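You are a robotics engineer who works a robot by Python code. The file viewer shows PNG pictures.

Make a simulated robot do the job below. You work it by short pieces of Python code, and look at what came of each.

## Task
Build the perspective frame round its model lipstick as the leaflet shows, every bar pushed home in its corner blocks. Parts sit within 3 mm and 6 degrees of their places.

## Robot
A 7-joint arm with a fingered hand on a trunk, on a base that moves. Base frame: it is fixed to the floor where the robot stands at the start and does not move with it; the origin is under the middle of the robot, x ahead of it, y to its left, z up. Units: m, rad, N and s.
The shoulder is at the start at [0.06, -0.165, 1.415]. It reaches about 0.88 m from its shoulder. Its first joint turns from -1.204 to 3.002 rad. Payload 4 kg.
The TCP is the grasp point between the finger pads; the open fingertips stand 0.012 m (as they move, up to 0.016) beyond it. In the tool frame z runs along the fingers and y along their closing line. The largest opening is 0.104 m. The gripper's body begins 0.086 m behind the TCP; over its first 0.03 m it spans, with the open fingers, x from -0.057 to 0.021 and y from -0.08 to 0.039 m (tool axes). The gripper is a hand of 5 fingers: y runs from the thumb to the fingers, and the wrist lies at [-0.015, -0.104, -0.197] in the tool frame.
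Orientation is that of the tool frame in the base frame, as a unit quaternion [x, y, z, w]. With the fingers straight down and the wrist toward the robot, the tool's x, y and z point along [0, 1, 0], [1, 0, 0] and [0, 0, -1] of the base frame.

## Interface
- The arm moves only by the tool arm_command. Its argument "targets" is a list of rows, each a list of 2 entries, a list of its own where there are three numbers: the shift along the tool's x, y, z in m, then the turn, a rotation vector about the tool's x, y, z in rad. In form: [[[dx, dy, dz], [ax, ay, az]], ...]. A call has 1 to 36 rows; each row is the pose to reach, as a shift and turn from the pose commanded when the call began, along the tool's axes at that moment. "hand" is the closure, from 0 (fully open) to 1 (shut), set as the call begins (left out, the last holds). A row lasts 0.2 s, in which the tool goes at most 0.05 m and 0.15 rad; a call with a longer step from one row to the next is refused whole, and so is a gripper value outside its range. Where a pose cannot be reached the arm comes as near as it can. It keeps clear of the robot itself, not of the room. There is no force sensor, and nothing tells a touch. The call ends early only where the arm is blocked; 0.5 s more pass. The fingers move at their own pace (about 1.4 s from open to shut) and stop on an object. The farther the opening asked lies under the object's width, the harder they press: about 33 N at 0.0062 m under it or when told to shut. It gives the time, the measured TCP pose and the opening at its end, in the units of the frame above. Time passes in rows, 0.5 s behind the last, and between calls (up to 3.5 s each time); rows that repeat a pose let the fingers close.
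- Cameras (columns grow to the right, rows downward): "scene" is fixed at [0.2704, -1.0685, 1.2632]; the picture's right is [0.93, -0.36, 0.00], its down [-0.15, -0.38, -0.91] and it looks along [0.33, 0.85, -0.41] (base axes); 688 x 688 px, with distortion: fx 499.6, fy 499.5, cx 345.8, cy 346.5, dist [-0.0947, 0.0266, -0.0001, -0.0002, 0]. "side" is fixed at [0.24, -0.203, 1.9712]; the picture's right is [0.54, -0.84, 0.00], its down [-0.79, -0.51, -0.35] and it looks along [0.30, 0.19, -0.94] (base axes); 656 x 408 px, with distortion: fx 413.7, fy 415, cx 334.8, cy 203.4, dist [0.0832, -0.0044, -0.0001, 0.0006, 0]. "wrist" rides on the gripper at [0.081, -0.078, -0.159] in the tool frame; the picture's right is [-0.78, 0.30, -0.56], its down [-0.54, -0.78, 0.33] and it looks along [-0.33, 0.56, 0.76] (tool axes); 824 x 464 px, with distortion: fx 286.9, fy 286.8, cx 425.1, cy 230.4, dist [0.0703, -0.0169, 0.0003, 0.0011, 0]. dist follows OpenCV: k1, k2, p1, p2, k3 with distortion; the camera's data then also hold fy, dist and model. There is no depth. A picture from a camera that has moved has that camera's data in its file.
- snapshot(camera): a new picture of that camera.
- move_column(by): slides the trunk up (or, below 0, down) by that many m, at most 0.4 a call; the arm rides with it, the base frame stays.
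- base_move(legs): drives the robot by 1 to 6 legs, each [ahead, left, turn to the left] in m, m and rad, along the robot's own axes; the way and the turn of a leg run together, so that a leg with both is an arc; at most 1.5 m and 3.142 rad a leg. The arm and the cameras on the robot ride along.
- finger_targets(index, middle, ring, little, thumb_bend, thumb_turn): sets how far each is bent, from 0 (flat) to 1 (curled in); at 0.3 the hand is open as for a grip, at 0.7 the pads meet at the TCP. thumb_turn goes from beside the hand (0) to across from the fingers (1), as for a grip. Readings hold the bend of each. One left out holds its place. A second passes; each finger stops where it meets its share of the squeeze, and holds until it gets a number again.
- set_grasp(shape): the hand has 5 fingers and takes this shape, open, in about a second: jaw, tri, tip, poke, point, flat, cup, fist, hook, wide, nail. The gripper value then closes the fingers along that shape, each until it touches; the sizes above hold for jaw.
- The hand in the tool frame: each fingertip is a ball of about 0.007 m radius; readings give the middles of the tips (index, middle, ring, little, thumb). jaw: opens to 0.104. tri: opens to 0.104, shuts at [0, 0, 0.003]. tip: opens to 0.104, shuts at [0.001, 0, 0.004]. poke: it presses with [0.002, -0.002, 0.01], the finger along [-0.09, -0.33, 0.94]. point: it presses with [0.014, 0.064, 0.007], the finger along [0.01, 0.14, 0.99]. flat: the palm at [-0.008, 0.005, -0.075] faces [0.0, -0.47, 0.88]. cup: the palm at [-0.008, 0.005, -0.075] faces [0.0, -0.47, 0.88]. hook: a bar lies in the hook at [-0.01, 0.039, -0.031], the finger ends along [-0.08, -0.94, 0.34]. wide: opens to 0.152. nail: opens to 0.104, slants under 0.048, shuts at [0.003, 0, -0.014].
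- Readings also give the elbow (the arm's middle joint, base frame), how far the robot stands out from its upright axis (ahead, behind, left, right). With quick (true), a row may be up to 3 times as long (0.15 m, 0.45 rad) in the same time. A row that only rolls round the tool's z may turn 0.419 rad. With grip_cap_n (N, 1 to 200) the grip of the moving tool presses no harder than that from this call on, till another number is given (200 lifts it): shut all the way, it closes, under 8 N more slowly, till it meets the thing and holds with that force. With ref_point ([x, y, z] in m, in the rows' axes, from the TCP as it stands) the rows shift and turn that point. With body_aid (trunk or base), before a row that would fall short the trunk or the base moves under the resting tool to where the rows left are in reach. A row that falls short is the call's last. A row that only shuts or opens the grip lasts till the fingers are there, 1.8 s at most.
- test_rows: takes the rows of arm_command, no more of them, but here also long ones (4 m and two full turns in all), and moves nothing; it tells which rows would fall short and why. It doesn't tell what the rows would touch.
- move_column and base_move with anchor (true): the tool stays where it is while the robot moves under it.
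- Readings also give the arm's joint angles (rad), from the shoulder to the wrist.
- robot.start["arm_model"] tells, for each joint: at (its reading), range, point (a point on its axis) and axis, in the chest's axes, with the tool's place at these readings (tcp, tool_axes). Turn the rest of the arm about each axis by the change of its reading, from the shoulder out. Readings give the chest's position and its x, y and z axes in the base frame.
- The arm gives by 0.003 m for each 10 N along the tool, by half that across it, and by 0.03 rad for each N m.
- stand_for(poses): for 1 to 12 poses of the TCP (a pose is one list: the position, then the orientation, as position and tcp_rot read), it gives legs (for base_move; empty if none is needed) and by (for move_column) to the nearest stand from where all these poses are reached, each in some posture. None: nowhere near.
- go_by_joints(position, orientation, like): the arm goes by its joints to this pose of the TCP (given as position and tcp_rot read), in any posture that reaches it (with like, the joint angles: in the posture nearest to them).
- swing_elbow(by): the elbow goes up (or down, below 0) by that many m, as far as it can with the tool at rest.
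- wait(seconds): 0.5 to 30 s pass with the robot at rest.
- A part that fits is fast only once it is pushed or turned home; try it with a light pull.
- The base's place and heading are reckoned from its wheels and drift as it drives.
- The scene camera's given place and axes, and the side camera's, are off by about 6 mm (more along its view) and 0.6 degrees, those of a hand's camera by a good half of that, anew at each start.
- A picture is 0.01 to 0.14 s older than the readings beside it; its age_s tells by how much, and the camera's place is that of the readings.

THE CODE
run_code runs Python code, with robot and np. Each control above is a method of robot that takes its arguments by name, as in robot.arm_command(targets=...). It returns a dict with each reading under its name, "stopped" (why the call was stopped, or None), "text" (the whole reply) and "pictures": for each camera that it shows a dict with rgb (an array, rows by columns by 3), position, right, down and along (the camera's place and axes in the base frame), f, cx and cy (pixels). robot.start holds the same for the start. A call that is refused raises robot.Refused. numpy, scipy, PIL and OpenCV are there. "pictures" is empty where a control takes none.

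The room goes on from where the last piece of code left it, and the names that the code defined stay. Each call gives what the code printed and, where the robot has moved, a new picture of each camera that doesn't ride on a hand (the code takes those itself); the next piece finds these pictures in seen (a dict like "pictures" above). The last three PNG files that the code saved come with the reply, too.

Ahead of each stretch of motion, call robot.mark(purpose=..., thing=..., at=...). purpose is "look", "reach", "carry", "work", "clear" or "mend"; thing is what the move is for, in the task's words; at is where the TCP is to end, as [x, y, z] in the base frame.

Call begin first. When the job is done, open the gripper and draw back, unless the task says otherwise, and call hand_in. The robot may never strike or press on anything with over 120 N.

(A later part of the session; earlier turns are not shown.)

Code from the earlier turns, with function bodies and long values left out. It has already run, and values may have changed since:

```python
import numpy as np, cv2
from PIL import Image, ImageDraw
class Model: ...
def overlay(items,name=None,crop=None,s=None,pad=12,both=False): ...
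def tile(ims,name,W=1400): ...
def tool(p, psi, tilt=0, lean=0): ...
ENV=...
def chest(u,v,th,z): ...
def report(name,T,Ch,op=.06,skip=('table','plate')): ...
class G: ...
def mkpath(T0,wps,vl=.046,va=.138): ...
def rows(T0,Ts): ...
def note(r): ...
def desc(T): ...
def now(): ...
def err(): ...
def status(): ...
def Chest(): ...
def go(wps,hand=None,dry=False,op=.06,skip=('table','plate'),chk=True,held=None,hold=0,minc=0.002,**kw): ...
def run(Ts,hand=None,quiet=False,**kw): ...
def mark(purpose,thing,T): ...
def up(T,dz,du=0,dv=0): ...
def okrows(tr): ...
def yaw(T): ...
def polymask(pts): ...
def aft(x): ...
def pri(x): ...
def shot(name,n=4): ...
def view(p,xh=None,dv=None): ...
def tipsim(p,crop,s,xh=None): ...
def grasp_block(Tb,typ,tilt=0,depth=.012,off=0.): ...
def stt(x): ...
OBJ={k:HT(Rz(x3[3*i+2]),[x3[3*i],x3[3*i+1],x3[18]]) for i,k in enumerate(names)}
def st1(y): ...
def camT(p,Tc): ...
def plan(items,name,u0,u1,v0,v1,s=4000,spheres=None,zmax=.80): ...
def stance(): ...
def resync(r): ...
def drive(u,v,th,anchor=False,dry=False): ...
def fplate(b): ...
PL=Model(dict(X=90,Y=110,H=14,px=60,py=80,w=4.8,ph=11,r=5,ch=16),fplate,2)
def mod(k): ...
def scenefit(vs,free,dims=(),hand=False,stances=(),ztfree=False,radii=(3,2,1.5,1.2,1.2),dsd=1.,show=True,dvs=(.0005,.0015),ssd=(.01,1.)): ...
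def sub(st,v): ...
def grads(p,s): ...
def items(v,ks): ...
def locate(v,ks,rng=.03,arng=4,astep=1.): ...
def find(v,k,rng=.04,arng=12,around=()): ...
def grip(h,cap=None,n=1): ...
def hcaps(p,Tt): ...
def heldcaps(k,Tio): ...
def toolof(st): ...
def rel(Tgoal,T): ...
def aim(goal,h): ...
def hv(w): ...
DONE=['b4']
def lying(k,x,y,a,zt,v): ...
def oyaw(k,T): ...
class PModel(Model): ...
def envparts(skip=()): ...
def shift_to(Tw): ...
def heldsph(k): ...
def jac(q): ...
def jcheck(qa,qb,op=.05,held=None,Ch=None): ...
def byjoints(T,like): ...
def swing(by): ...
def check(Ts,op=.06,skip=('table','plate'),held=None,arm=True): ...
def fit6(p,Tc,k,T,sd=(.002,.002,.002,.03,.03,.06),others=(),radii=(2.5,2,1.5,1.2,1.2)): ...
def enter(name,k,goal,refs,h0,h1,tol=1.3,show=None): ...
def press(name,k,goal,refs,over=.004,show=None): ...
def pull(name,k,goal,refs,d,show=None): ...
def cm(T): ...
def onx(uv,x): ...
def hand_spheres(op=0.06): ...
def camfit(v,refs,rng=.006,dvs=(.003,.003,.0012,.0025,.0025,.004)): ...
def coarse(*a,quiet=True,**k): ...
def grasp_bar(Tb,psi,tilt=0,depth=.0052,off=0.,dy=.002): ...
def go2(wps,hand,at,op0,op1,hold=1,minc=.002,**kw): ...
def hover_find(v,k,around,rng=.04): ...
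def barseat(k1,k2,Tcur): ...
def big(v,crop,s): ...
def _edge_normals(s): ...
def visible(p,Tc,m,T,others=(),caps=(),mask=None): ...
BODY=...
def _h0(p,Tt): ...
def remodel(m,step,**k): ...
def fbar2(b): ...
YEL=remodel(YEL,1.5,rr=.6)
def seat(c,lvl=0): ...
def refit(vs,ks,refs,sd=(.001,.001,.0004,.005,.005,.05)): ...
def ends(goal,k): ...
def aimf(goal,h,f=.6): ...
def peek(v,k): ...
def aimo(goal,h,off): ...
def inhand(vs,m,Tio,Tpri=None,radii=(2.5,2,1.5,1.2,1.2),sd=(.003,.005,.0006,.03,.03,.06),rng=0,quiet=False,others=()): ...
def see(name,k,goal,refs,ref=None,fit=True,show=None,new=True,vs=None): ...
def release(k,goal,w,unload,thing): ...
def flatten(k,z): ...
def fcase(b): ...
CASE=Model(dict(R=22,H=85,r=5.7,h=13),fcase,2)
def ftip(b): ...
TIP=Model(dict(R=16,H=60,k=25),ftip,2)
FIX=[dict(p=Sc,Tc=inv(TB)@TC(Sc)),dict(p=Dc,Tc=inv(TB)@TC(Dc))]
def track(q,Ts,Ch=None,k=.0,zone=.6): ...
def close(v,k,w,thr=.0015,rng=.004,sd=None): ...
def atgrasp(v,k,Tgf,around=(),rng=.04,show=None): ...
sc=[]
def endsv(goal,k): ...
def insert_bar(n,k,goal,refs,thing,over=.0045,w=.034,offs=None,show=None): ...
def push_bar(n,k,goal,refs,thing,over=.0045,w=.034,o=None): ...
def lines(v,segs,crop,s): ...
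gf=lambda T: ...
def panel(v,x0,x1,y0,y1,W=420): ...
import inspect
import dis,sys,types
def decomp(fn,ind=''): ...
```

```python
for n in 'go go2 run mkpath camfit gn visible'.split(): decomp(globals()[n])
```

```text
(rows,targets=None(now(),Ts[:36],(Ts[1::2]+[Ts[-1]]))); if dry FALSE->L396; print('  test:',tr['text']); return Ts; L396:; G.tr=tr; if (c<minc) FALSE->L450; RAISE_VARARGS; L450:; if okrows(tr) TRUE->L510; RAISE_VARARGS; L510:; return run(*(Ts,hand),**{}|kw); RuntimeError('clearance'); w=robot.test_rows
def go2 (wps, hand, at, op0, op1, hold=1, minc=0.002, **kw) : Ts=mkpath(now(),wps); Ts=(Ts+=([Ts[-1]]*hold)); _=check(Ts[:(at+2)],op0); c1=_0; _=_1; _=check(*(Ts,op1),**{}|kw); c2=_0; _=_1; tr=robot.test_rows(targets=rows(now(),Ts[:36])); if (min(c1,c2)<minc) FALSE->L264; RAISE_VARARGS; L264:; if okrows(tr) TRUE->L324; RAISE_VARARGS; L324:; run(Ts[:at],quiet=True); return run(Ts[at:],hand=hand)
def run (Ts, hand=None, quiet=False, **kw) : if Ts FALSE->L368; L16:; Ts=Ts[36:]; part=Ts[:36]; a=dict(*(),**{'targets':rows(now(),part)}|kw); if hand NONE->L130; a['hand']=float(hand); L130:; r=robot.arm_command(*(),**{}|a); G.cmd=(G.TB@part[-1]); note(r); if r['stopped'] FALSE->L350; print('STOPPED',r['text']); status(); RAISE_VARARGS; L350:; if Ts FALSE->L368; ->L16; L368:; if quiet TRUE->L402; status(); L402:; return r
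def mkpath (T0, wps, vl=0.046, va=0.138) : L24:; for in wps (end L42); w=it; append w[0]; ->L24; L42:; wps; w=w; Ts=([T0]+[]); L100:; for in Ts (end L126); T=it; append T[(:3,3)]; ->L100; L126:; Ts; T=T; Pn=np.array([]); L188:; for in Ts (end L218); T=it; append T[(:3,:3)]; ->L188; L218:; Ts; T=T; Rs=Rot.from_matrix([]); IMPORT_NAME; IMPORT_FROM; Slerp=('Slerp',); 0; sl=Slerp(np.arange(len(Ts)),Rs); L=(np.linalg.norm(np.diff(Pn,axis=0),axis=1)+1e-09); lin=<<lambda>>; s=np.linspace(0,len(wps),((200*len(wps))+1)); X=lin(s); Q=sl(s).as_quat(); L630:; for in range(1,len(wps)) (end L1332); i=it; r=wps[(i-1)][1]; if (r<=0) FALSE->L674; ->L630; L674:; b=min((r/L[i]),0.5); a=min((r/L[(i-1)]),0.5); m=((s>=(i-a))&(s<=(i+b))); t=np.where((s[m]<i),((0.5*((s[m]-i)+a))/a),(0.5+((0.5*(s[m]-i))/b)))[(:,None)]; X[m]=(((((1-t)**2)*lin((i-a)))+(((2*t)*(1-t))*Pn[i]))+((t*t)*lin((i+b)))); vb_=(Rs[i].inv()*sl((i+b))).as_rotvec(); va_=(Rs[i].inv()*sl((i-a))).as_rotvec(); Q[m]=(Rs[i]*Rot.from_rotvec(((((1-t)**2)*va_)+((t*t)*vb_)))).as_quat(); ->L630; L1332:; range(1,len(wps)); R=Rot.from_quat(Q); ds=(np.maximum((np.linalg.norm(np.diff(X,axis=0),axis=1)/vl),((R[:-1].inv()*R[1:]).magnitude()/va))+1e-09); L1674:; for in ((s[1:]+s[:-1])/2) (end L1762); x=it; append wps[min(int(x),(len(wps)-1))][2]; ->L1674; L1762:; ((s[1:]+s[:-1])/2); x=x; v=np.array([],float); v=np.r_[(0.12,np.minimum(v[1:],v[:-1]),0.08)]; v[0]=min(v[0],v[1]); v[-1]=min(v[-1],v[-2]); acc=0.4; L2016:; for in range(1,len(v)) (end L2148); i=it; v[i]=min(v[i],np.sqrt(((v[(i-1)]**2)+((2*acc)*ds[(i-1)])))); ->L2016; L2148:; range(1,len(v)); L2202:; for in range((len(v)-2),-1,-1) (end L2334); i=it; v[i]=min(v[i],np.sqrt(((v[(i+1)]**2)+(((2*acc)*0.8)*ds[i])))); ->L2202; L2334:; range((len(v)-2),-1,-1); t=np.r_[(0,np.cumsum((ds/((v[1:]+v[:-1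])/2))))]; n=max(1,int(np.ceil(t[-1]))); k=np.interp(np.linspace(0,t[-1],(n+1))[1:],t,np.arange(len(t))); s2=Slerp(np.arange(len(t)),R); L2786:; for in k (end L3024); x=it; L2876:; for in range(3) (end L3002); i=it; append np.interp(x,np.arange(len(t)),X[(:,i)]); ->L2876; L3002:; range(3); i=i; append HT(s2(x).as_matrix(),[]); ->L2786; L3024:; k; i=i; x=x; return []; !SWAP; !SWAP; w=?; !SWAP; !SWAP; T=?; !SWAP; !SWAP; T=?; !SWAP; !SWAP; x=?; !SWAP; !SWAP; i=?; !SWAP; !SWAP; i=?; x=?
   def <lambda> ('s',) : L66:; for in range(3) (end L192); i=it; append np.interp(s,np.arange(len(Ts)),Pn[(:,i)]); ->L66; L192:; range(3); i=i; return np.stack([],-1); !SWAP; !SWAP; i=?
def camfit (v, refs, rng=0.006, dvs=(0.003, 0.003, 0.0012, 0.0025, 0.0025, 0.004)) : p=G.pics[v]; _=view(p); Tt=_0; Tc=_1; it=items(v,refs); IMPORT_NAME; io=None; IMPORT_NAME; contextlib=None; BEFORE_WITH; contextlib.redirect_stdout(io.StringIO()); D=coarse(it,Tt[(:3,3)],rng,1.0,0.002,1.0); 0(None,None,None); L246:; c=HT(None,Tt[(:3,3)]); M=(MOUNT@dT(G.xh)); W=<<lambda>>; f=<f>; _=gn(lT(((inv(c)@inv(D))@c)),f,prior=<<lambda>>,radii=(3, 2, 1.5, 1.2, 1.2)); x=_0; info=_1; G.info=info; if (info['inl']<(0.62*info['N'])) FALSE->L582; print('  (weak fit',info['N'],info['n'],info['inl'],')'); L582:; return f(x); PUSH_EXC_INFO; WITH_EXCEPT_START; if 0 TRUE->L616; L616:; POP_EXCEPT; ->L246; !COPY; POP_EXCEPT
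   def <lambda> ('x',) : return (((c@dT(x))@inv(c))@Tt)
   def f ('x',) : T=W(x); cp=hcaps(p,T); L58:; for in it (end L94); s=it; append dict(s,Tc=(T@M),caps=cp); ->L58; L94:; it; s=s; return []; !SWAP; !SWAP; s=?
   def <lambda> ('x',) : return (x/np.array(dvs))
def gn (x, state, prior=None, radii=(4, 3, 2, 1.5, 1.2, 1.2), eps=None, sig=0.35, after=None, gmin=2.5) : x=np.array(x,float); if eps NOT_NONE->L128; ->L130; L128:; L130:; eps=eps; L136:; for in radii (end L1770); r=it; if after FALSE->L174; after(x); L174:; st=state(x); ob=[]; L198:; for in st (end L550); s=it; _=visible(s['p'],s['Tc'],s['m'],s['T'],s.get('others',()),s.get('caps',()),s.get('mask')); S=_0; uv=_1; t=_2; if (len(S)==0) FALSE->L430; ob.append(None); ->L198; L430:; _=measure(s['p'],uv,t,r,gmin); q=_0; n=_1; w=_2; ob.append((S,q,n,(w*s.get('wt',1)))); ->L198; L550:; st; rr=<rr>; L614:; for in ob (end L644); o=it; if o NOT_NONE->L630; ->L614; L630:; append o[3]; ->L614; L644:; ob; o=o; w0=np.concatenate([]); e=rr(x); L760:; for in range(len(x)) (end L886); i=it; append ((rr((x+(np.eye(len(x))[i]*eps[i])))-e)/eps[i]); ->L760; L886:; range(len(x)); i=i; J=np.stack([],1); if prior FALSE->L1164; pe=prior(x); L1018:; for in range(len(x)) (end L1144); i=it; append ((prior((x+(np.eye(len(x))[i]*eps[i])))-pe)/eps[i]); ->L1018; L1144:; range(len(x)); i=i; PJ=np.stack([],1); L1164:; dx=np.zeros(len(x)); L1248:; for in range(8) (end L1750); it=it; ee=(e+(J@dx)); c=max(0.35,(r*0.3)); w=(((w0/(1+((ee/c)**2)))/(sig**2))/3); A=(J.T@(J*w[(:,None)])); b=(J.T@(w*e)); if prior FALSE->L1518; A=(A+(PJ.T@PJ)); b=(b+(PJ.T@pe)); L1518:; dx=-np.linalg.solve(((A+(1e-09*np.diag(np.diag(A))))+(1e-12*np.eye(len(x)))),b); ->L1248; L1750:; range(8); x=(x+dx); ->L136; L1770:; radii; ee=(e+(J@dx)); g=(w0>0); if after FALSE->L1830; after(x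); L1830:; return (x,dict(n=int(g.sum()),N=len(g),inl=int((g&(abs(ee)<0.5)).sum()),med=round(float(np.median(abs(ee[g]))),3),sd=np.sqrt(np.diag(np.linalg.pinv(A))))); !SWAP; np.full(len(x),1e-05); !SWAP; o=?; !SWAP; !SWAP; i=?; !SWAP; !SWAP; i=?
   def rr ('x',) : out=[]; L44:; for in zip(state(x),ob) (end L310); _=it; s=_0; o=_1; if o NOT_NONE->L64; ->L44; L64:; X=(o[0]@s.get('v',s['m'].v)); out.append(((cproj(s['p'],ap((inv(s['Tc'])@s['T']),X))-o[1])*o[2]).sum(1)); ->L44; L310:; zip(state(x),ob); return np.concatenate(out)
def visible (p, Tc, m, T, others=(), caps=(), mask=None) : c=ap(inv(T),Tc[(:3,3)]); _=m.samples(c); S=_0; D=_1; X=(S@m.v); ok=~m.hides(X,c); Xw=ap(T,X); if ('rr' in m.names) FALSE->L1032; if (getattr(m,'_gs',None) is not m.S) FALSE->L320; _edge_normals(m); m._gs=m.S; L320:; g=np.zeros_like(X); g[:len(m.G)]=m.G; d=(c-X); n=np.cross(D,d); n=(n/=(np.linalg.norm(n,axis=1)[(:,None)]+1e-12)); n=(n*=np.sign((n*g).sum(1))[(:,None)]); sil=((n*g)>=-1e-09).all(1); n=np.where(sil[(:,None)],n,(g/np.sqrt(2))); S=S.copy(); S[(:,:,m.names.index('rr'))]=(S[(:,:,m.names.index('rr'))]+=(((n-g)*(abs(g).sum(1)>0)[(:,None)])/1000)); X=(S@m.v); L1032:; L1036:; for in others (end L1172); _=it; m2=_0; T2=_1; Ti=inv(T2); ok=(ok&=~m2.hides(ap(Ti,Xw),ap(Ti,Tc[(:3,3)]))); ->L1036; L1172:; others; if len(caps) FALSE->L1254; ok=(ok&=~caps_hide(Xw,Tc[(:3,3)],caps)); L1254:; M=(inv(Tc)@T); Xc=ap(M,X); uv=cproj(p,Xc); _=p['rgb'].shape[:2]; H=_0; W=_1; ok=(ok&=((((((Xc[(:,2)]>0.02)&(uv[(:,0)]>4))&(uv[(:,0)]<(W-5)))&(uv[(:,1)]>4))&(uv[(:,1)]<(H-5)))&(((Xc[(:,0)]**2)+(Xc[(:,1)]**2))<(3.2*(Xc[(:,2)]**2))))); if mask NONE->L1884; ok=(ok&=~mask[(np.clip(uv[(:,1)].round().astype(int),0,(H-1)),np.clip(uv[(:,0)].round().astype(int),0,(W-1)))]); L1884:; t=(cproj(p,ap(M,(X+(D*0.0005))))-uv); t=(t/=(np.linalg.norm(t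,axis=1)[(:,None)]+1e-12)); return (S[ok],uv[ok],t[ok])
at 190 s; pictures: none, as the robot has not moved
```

```python
for n in ['__init__','build','set','par','hides','samples']: decomp(getattr(Model,n))
print(CASE.par(),TIP.par(),YEL.par(),PL.par())
print({k:(np.round(T[:3,3],4),round(yaw(T),1)) for k,T in OBJ.items()})
print(FIX.keys(),type(FIX['scene']) if 'scene' in FIX else None)
sc=robot.snapshot(camera='scene')['pictures']['scene'];sd_=robot.snapshot(camera='side')['pictures']['side']
Image.fromarray(sc['rgb']).resize((1376,1376),Image.BICUBIC).save('a.png');Image.fromarray(sd_['rgb']).resize((1312,816),Image.BICUBIC).save('b.png')
```

```text
te(s.names) (end L210); _=it; i=_0; k=_1; setattr(b,k,E[i]); ->L168; L210:; enumerate(s.names); b.o=np.zeros(n); r=s.fn(b); sub=r[1]; add=r[0]; if (len(r)>2) FALSE->L358; ->L360; L358:; L360:; s.cyl=[]; S=[]; D=[]; s.boxes=np.zeros((0, 2, 3)); if add FALSE->L3448; cuts=[]; L476:; for in range(3) (end L832); a=it; d={}; L494:; for in (add+sub) (end L646); bx=it; L528:; for in bx[(2*a):((2*a)+2)] (end L638); f=it; d.setdefault(round(float((f@s.v)),5),f); ->L528; L638:; bx[(2*a):((2*a)+2)]; ->L494; L646:; (add+sub); ks=sorted(d); L782:; for in ks (end L800); k=it; append d[k]; ->L782; L800:; ks; k=k; cuts.append((np.array(ks),np.array([]))); ->L476; L832:; range(3); L914:; for in cuts (end L964); c=it; append ((c[0][1:]+c[0][:-1])/2); ->L914; L964:; cuts; c=c; cen=np.stack(np.meshgrid(*[],**{'indexing':'ij'}),-1); ins=<ins>; occ=np.zeros(cen.shape[:3],bool); L1090:; for in add (end L1122); bx=it; occ=(occ|=ins(bx)); ->L1090; L1122:; add; L1130:; for in sub (end L1164); bx=it; occ=(occ&=~ins(bx)); ->L1130; L1164:; sub; O=np.pad(occ,1).astype(int); L1274:; for in range(3) (end L2470); a=it; L1314:; for in range(3) (end L1342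); i=it; if (i!=a) TRUE->L1334; ->L1314; L1334:; append i; ->L1314; L1342:; range(3); i=i; _=[]; b1=_0; b2=_1; Q=np.transpose(O,(a,b1,b2)); cnt=(((Q[(:,:-1,:-1)]+Q[(:,1:,:-1)])+Q[(:,:-1,1:)])+Q[(:,1:,1:)]); e=((cnt%2)==1); L1592:; for in range(e.shape[1]) (end L2460); j=it; L1648:; for in range(e.shape[2]) (end L2450); k=it; dd=np.diff(e[(:,j,k)].astype(int)); L1882:; for in zip(np.where((dd==1))[0],np.where((dd==-1))[0]) (end L2440); _=it; i0=_0; i1=_1; L=(cuts[a][0][i1]-cuts[a][0][i0]); if (L>2.5) FALSE->L2048; ->L2050; L2048:; L2050:; m=1; if (m>1) FALSE->L2130; ->L2134; L2130:; L2134:; L2136:; for in [0.5] (end L2430); t=it; M=np.zeros((3,n)); M[a]=((cuts[a][1][i0]*(1-t))+(cuts[a][1][i1]*t)); M[b1]=cuts[b1][1][j]; M[b2]=cuts[b2][1][k]; S.append(M); D.append(np.eye(3)[a]); ->L2136; L2430:; [0.5]; ->L1882; L2440:; np.linspace((1.0/L),(1-(1.0/L)),m); ->L1648; L2450:; max(1,(int(round(((L-2.0)/s.step)))+1)); ->L1592; L2460:; zip(np.where((dd==1))[0],np.where((dd==-1))[0]); ->L1274; L2470:; range(e.shape[2]); bs=[]; oc=occ.copy(); L2554:; for in np.argwhere(occ) (end L3384); _=it; i=_0; j=_1; k=_2; if oc[(i,j,k)] TRUE->L2600; ->L2554; L2600:; k1=(k+1); j1=(j+1); i1=(i+1); if (k1<oc.shape[2]) FALSE->L2772; if oc[(i,j,k1)] FALSE->L2772; L2694:; k1=(k1+=1); if (k1<oc.shape[2]) FALSE->L2772; if oc[(i,j,k1)] FALSE->L2772; ->L2694; L2772:; if (j1<oc.shape[1]) FALSE->L2978; if oc[(i,j1,k:k1)].all() FALSE->L2978; L2868:; j1=(j1+=1); if (j1<oc.shape[1]) FALSE->L2978; if oc[(i,j1,k:k1)].all() FALSE->L2978; ->L2868; L2978:; if (i1<oc.shape[0]) FALSE->L3192; if oc[(i1,j:j1,k:k1)].all() FALSE->L3192; L3078:; i1=(i1+=1); if (i1<oc.shape[0]) FALSE->L3192; if oc[(i1,j:j1,k:k1)].all() FALSE->L3192; ->L3078; L3192:; oc[(i:i1,j:j1,k:k1)]=False; bs.append([[cuts[0][0][i],cuts[1][0][j],cuts[2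][0][k]],[cuts[0][0][i1],cuts[1][0][j1],cuts[2][0][k1]]]); ->L2554; L3384:; np.argwhere(occ); s.boxes=(np.array(bs)/1000); L3448:; L3472:; for in s.cyl (end L4182); c=it; _=c[:3]; r_=_0; z0=_1; z1=_2; m=max(12,int((((2*np.pi)*(r_@s.v))/s.step))); if (len(c)==3) FALSE->L3670; ->L3722; L3670:; L3690:; for in c[3] (end L3714); i=it; append [z0,z1][i]; ->L3690; L3714:; c[3]; i=i; L3722:; L3724:; for in [] (end L4172); z=it; L3820:; for in (((np.arange(m)*2)*np.pi)/m) (end L4164); a=it; S.append(np.array([(r_*np.cos(a)),(r_*np.sin(a)),z])); D.append(np.array([-np.sin(a),np.cos(a),0])); ->L3820; L4164:; (((np.arange(m)*2)*np.pi)/m); ->L3724; L4172:; []; ->L3472; L4182:; [z0,z1]; s.S=(np.array(S)/1000); s.D=np.array(D); return None; range(e.shape[1]); k=range(3); !SWAP; !SWAP; c=?; !SWAP; !SWAP; i=?; !SWAP; !SWAP; i=?
   def B () : __module__=__name__; __qualname__='Model.build.<locals>.B'; __firstlineno__=33; __static_attributes__=(); return None
   def ins ('bx',) : q=np.sort((np.array(bx)@s.v).reshape(3,2),1); return ((cen>q[(:,0)])&(cen<q[(:,1)])).all(-1)
def set (s, **k) : L34:; for in k.items() (end L126); _=it; a=_0; b=_1; s.v[s.names.index(a)]=b; ->L34; L126:; k.items(); s.build(); return None
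def par (s) : return dict(zip(s.names,np.round(s.v,2)))
def hides (s, X, c, grow=0.0) : d=(c-X); L=np.linalg.norm(d,axis=1); d=(d/L[(:,None)]); d=np.where((abs(d)<1e-09),1e-09,d); h=np.zeros(len(X),bool); if len(s.boxes) FALSE->L754; t0=(((s.boxes[(None,:,0)]-grow)-X[(:,None)])/d[(:,None)]); t1=(((s.boxes[(None,:,1)]+grow)-X[(:,None)])/d[(:,None)]); tn=np.minimum(t0,t1).max(-1); tf=np.maximum(t0,t1).min(-1); h=(h|=((np.minimum(tf,L[(:,None)])-np.maximum(tn,0))>2e-05).any(1)); L754:; L778:; for in s.cyl (end L1604); cy=it; L806:; for in cy[:3] (end L850); f=it; append ((f@s.v)/1000); ->L806; L850:; cy[:3]; f=f; _=[]; r=_0; z0=_1; z1=_2; r=((r+grow)-2e-05); a=((d[(:,0)]**2)+(d[(:,1)]**2)); b=(X[(:,:2)]*d[(:,:2)]).sum(1); cc=((X[(:,:2)]**2).sum(1)-(r*r)); ds=((b*b)-(a*cc)); q=np.sqrt(np.maximum(ds,0)); tb=(((z1+grow)-X[(:,2)])/d[(:,2)]); ta=(((z0-grow)-X[(:,2)])/d[(:,2)]); tn=np.maximum(np.maximum(((-b-q)/a),np.minimum(ta,tb)),0); tf=np.minimum(np.minimum(((-b+q)/a),np.maximum(ta,tb)),L); h=(h|=((ds>0)&((tf-tn)>2e-05))); ->L778; L1604:; s.cyl; return h; !SWAP; !SWAP; f=?
def samples (s, c) : D=[s.D]; S=[s.S]; L76:; for in s.cyl (end L832); cy=it; _=cy[:3]; r_=_0; z0=_1; z1=_2; r=((r_@s.v)/1000); d=np.hypot(c[0],c[1]); if (d<=r) FALSE->L206; ->L76; L206:; a0=np.arctan2(c[1],c[0]); da=np.arccos((r/d)); m=max(2,int((abs(((z1-z0)@s.v))/s.step))); L444:; for in ((a0+da),(a0-da)) (end L822); a=it; L570:; for in ((np.arange(m)+0.5)/m) (end L702); t=it; append [(r_*np.cos(a)),(r_*np.sin(a)),((z0*(1-t))+(z1*t))]; ->L570; L702:; ((np.arange(m)+0.5)/m); t=t; S.append((np.array([])/1000)); D.append(np.tile((0, 0, 1.0),(m,1))); ->L444; L822:; ((a0+da),(a0-da)); ->L76; L832:; s.cyl; return (np.concatenate(S),np.concatenate(D)); !SWAP; !SWAP; t=?
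{'R': np.float64(22.0), 'H': np.float64(85.0), 'r': np.float64(5.7), 'h': np.float64(13.0)} {'R': np.float64(16.0), 'H': np.float64(60.0), 'k': np.float64(25.0)} {'b': np.float64(64.59), 'e': np.float64(76.31), 'w': np.float64(7.8), 't': np.float64(4.5), 'rr': np.float64(0.1)} {'X': np.float64(89.83), 'Y': np.float64(109.75), 'H': np.float64(17.18), 'px': np.float64(60.04), 'py': np.float64(79.89), 'w': np.float64(4.68), 'ph': np.float64(10.69), 'r': np.float64(5.79), 'ch': np.float64(13.88)}
{'b1': (array([ 0.4123, -0.0594,  0.8029]), np.float64(-91.9)), 'b2': (array([ 0.0419, -0.1236,  0.7856]), np.float64(8.2)), 'b3': (array([ 0.1404, -0.0779,  0.7856]), np.float64(71.2)), 'b4': (array([ 0.4075, -0.2192,  0.8029]), np.float64(-1.7)), 'b5': (array([ 0.532 , -0.0629,  0.8029]), np.float64(177.6)), 'b6': (array([ 0.5273, -0.2228,  0.8029]), np.float64(87.7)), 'B1': (array([ 0.4722, -0.061 ,  0.8026]), np.float64(-1.4)), 'R1': (array([ 0.5295, -0.1429,  0.8029]), np.float64(-91.6)), 'Y1': (array([ 0.2592, -0.1154,  0.7675]), np.float64(-75.1)), 'B2': (array([ 0.4674, -0.2209,  0.8026]), np.float64(-1.6)), 'plate': (array([ 0.4698, -0.1412,  0.777 ]), np.float64(-1.7)), 'R2': (array([ 0.4097, -0.1394,  0.8026]), np.float64(-91.9)), 'R3': (array([ 0.0351, -1.0527,  0.7754]), np.float64(-90.8)), 'R4': (array([ 0.1479, -1.0603,  0.7754]), np.float64(2.1)), 'B3': (array([ 0.2742, -0.6086,  0.7754]), np.float64(-0.5)), 'B4': (array([ 0.5043, -0.8287,  0.7754]), np.float64(25.0)), 'Y2': (array([ 0.1283, -0.6178,  0.7676]), np.float64(2.7)), 'Y3': (array([ 0.2261, -0.9096,  0.7676]), np.float64(0.5)), 'Y4': (array([ 0.3768, -0.8822,  0.7676]), np.float64(-89.6)), 'b7': (array([ 0.2014, -0.9879,  0.7856]), np.float64(-113.6)), 'b8': (array([ 0.365 , -1.1926,  0.7856]), np.float64(66.0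)), 'case': (array([ 0.0754, -0.7143,  0.8448]), np.float64(-0.6))}
Traceback (most recent call last):
  File "code112", line 4, in <module>
    print(FIX.keys(),type(FIX['scene']) if 'scene' in FIX else None)
          ^^^^^^^^
AttributeError: 'list' object has no attribute 'keys'
at 190 s; pictures: none, as the robot has not moved
```

```python
decomp(go)
print([ (type(x), (list(x.keys()) if isinstance(x,dict) else None)) for x in FIX])
sc=robot.snapshot(camera='scene')['pictures']['scene'];sd_=robot.snapshot(camera='side')['pictures']['side']
Image.fromarray(sc['rgb']).resize((1376,1376),Image.BICUBIC).save('a.png');Image.fromarray(sd_['rgb']).resize((1312,816),Image.BICUBIC).save('b.png')
p=shot('x0');Image.fromarray(p['rgb']).resize((1648,928),Image.BICUBIC).save('c.png');status()
```

```text
def go (wps, hand=None, dry=False, op=0.06, skip=('table', 'plate'), chk=True, held=None, hold=0, minc=0.002, **kw) : L16:; for in wps (end L82); w=it; if isinstance(w,tuple) FALSE->L68; ->L76; L68:; L76:; append (w,0.03,1.0); ->L16; L82:; w; wps=wps; w=[]; Ts=mkpath(now(),wps); Ts=(Ts+=([Ts[-1]]*hold)); if chk TRUE->L180; if dry FALSE->L510; L180:; _=check(Ts,op,skip,held); c=_0; mg=_1; if (len(Ts)<=36) FALSE->L306; ->L334; L306:; L334:; tr=None(rows,targets=None(now(),Ts[:36],(Ts[1::2]+[Ts[-1]]))); if dry FALSE->L396; print('  test:',tr['text']); return Ts; L396:; G.tr=tr; if (c<minc) FALSE->L450; RAISE_VARARGS; L450:; if okrows(tr) TRUE->L510; RAISE_VARARGS; L510:; return run(*(Ts,hand),**{}|kw); RuntimeError('clearance'); w=robot.test_rows
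[(<class 'dict'>, ['p', 'Tc']), (<class 'dict'>, ['p', 'Tc'])]
t189.6 [ 0.4707 -0.0583  0.8012] psi 89.1 tilt 11.4 lean -2.1 | err mm [-1.2 -1.2  0.1] deg [0.17 0.08 0.04] | w 0.0298 q [ 0.52  0.74 -0.18  0.86  1.26 -0.91 -1.18] elb [ 0.18 -0.35  1.05] zc 1.265
at 190 s; pictures: a.png, b.png, c.png
```

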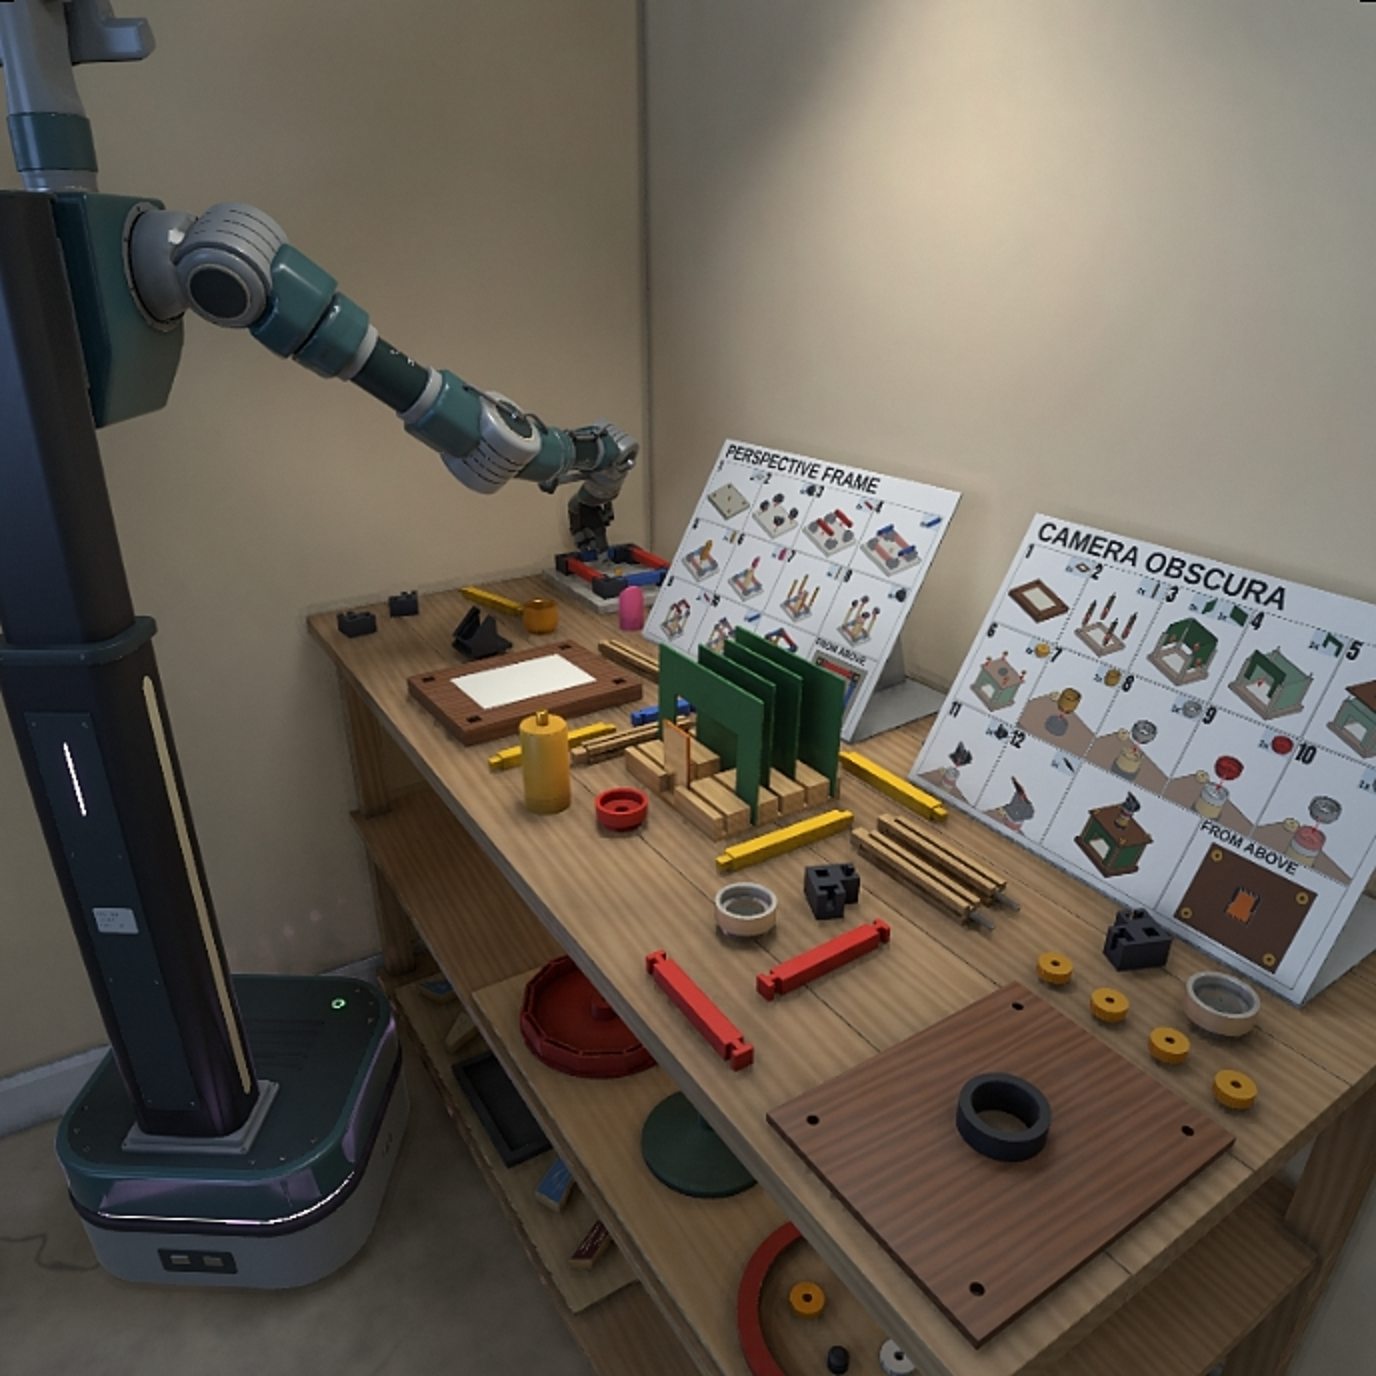

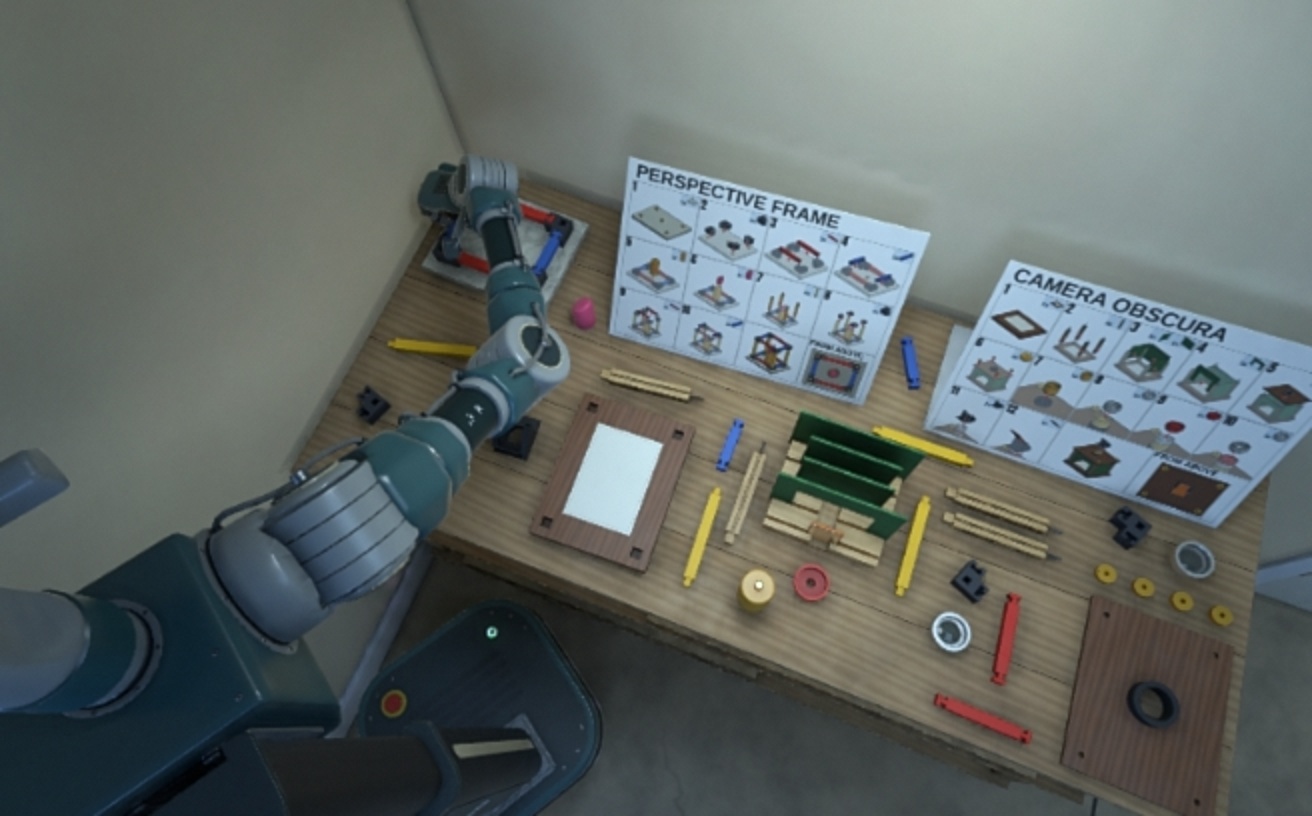

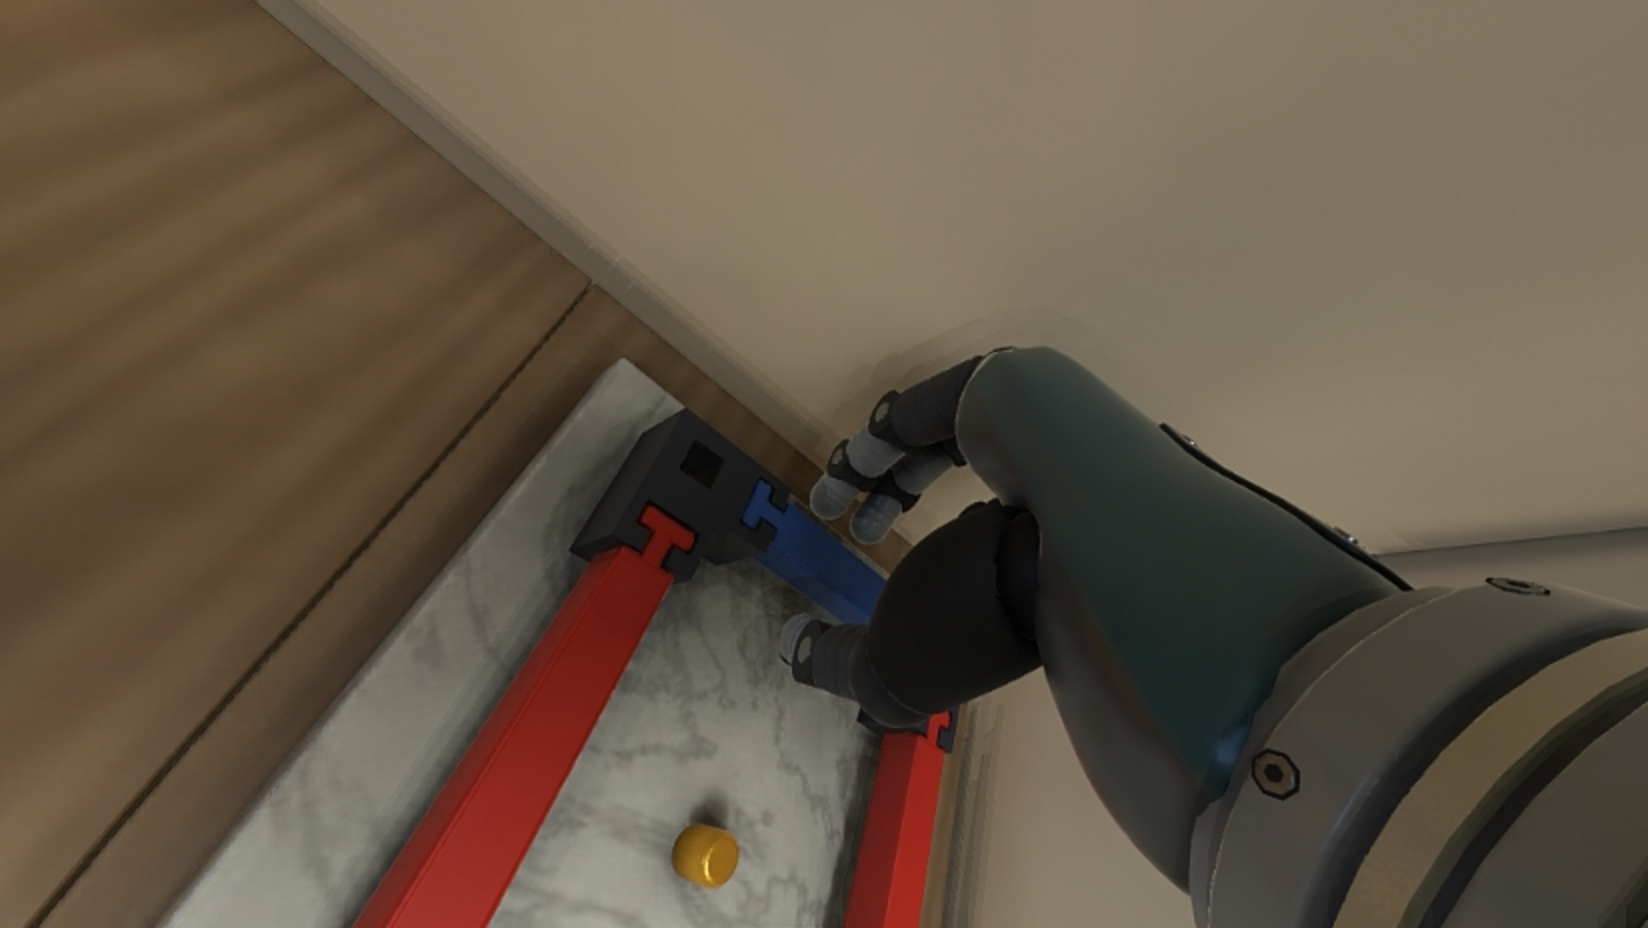

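```python
Ch=Chest();envparts(skip=('case',));print(stance(),DONE)
ENV_case=ENV.pop('case')
c=OBJ['case'][:3,3];pc=OBJ['plate'][:3,3]
for psi in (-30,-10,10,35,60):
    report('pick %d'%psi,tool(c+[0,0,-0.009],psi),Ch,0.066)
for psi in (0,20,40,60):
    report('place %d'%psi,tool(pc+[0,0,0.076],psi),Ch,0.046)
ENV['case']=ENV_case
print(G.pics['h9']['tips'],G.pics['g9c']['tips'],G.pics['g2c']['tips'],G.off0)
```

```text
(np.float64(-0.25239808936608404), np.float64(-0.31124059476253085), np.float64(57.595127405524146)) ['b4', 'b5', 'b6', 'b1', 'R1', 'R2', 'B2', 'B1']
pick -30 D0.404 [('redring', 0.05), ('rack', 0.055)]  | q6+1 sw -20..20 best 0 [-0.2 -0.1  2.2  2.  -2.5  1.4  2.6] c0.15 | q6-1 sw -20..20 best 0 [-0.2 -0.1  2.2  2.   0.6 -1.4 -0.6] c0.15
pick -10 D0.432 [('rack', 0.053), ('redring', 0.053)]  | q6+1 sw -30..10 best 0 [-0.2 -0.1  2.3  1.8 -2.4  1.6  2.2] c0.14 | q6-1 sw -30..10 best 0 [-0.2 -0.1  2.3  1.8  0.8 -1.6 -0.9] c0.14
pick 10 D0.464 [('rack', 0.053), ('redring', 0.061)]  | q6+1 sw -60..120 best -10 [-0.4 -0.1  2.2  1.7 -2.1  1.6  2. ] c0.18 | q6-1 sw -60..120 best -10 [-0.4 -0.1  2.2  1.7  1.  -1.6 -1.1] c0.18
pick 35 D0.501 [('rack', 0.056), ('mirror', 0.069)]  | q6+1 sw -50..120 best -30 [-0.7 -0.1  1.9  1.5 -1.8  1.6  1.7] c0.22 | q6-1 sw -50..-10 best -30 [-0.7 -0.1  1.9  1.5  1.3 -1.6 -1.4] c0.22
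pick 60 D0.531 [('rack', 0.064), ('o_Y2', 0.067)]  | q6+1 sw -50..120 best -40 [-0.8  0.   1.7  1.4 -1.7  1.7  1.4] c0.19 | q6-1 sw -50..-30 best -40 [-0.8  0.   1.7  1.4  1.5 -1.7 -1.7] c0.19
place 0 D0.531 [('o_R2', 0.043), ('o_R1', 0.044)]  | q6+1 sw -110..120 best -100 [ 1.2  1.2 -1.8  1.4 -2.4  0.9 -1.5] c0.13 | q6-1 sw -110..120 best 0 [ 0.4  0.4  0.4  1.4 -0.2 -1.3  0.5] c0.11
place 20 D0.529 [('o_R1', 0.043), ('o_R2', 0.044)]  | q6+1 sw -110..120 best -100 [ 1.2  1.3 -1.7  1.4 -2.3  0.7 -1.8] c0.17 | q6-1 sw -110..120 best -70 [ 0.3  1.1 -0.5  1.4  0.7 -0.9  0.9] c0.16
place 40 D0.541 [('o_R1', 0.045), ('o_R2', 0.047)]  | q6+1 sw -110..120 best -100 [ 1.1  1.3 -1.7  1.3 -2.   0.5 -2.4] c0.13 | q6-1 sw -110..120 best -60 [ 0.2  1.  -0.2  1.3  0.9 -0.8  0.3] c0.12
place 60 D0.565 [('o_R1', 0.048), ('o_R2', 0.052)]  | q6+1 sw -110..120 best -10 [ 0.3  0.6  0.4  1.2 -2.4  1.2  2.5] c0.08 | q6-1 sw -110..120 best -60 [ 0.3  1.1 -0.3  1.2  1.3 -0.8 -0.3] c0.08
[[ 0.009   0.0233  0.0041]
 [-0.0091  0.0246  0.0036]
 [-0.0251 -0.0075 -0.055 ]
 [-0.0362 -0.0082 -0.0621]
 [ 0.0006 -0.0253  0.0022]] [[ 0.0093  0.011   0.0037]
 [-0.0114  0.0116  0.003 ]
 [-0.0253 -0.0072 -0.0601]
 [-0.0349 -0.0082 -0.066 ]
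 [-0.0006 -0.0136  0.003 ]] [[ 0.0086  0.0224  0.0038]
 [-0.0083  0.0221  0.0042]
 [-0.0258 -0.0067 -0.064 ]
 [-0.0365 -0.0067 -0.0695]
 [ 0.0002 -0.0268  0.0023]] [-0.0012 -0.0018 -0.001 ]
at 190 s; pictures: none, as the robot has not moved
```

```python
N=now();envparts(skip=('case','B1'))
Hc=tool(c+[0,0,0.045],15)
wps=[(up(N,0.075,0,-0.004),0.04,0.8),(tool([0.30,-0.33,0.95],50,4),0.12,1),(tool([0.09,-0.69,0.93],17),0.04,1),(cm(Hc),0,0.7)]
Ts=go(wps,dry=True,op=0.066,hold=1)
print(len(Ts));
for T in Ts[:6]: print(desc(T))
```

```text
rows 23 hand [('wallL', 0.014), ('case', 0.024), ('o_b1y', 0.032)] arm [('wallB', 0.12)] marg 0.20 D 0.31..0.613 q2max 1.03 q6max -0.93 qend [-0.9 -0.2  1.7  1.8  1.5 -1.3 -0.9]
  test: every row is in reach
fingertips at the last pose, as now bent (base frame): [[0.469, -0.169, 0.885], [0.478, -0.185, 0.885], [0.46, -0.213, 0.951], [0.465, -0.224, 0.957], [0.431, -0.2, 0.886]]
23
[ 0.4718 -0.0578  0.8148] psi 89.1 tilt 11.5 lean -2.0
[ 0.4717 -0.0597  0.845 ] psi 89.0 tilt 11.5 lean -2.0
[ 0.463  -0.0747  0.8753] psi 87.1 tilt 11.1 lean -2.0
[ 0.4411 -0.1092  0.8893] psi 82.1 tilt 10.1 lean -2.0
[ 0.418  -0.1454  0.8993] psi 76.8 tilt 9.0 lean -1.9
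[ 0.3948 -0.1816  0.9092] psi 71.5 tilt 8.0 lean -1.7
at 190 s; pictures: scene, side
```

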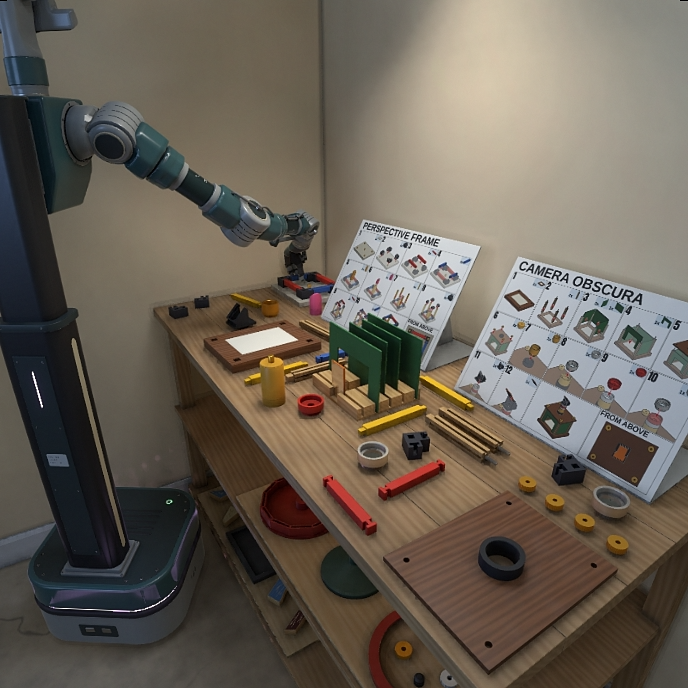

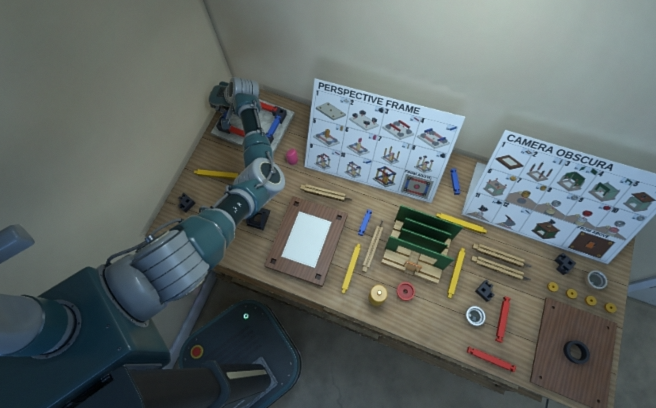

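```python
mark('reach','gold lipstick case',Hc)
go(wps,hand=hv(0.066),op=0.066,hold=1)
envparts(skip=('case',))
p=shot('h10');Image.fromarray(p['rgb']).resize((1648,928),Image.BICUBIC).save('c.png')
```

```text
rows 23 hand [('wallL', 0.014), ('case', 0.024), ('o_b1y', 0.032)] arm [('wallB', 0.12)] marg 0.20 D 0.31..0.613 q2max 1.03 q6max -0.93 qend [-0.9 -0.2  1.7  1.8  1.5 -1.3 -0.9]
t195.1 [ 0.0739 -0.7129  0.8918] psi 14.9 tilt -0.1 lean 0.1 | err mm [-2.7 -0.4  1. ] deg [ 0.08  0.08 -0.06] | w 0.0667 q [-0.56 -0.08  2.09  1.79  1.16 -1.68 -1.04] elb [-0.19 -0.5   0.98] zc 1.264
at 195 s; pictures: scene, side, c.png
```

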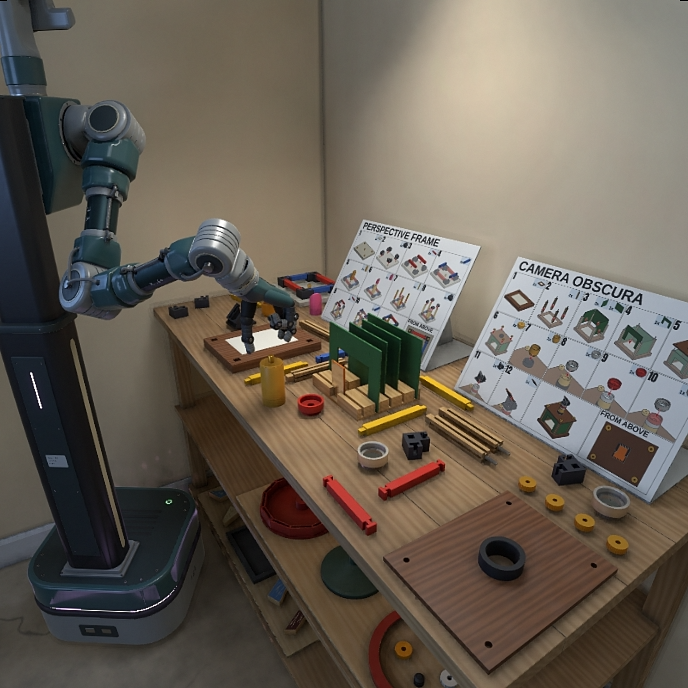

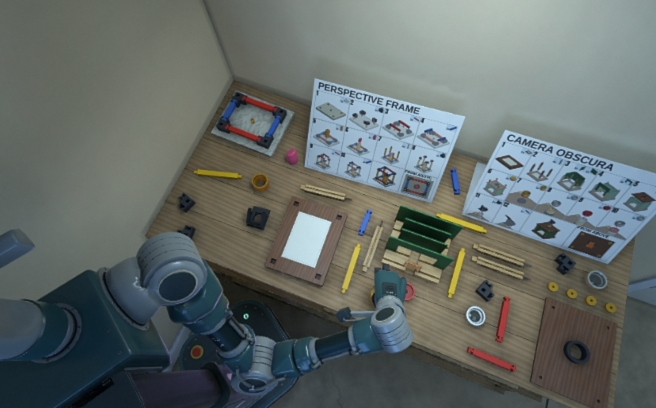

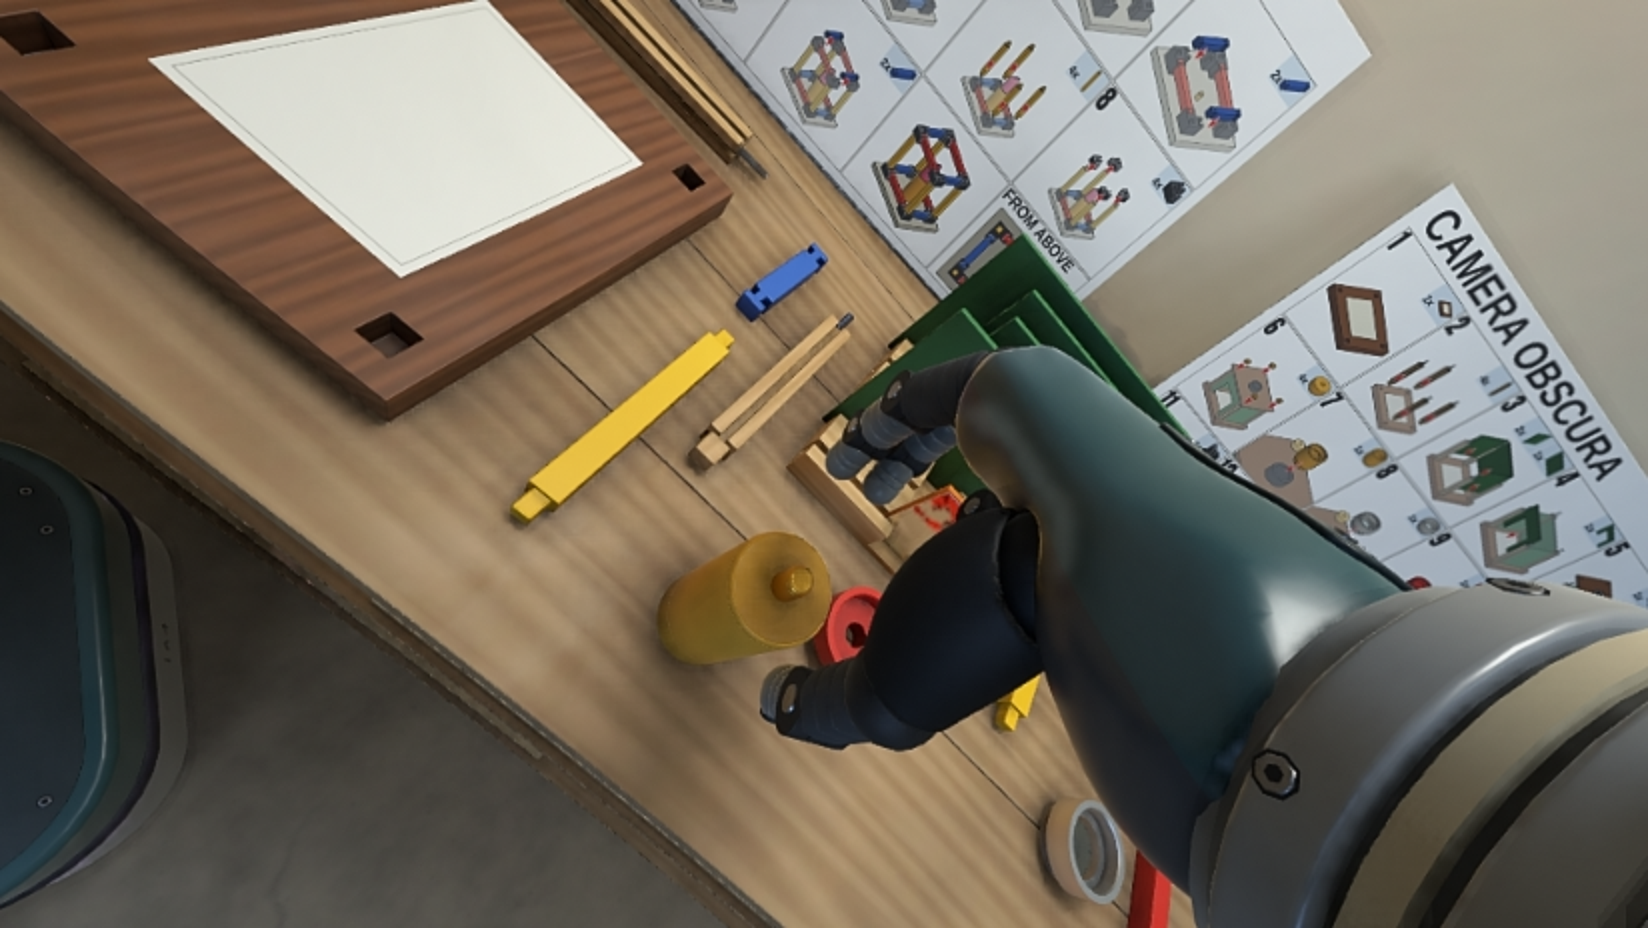

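```python
p=G.pics['h10']
st=camfit('h10',['Y2','B3']);Tc=st[0]['Tc'];print(rel(now(),toolof(st)),rel(view(p)[0],toolof(st)),G.info)
a=overlay([dict(p=p,Tc=Tc,m=CASE,T=OBJ['case'],caps=hcaps(p,toolof(st)),mask=BODY)],None,s=7,both=True)
b=overlay(st,None,s=3,both=True)
tile([a,b],'a.png')
big('h10',(375,270,420,310),20).save('b.png')
```

```text
(array([-3.57,  1.  , -1.23]), array([ 0.22,  0.26, -0.02])) (array([-1.21,  1.66, -1.1 ]), array([ 0.07,  0.1 , -0.01])) {'n': 665, 'N': 685, 'inl': 556, 'med': 0.205, 'sd': array([0.0002, 0.0003, 0.0006, 0.0022, 0.0019, 0.0005])}
at 195 s; pictures: a.png, b.png
```

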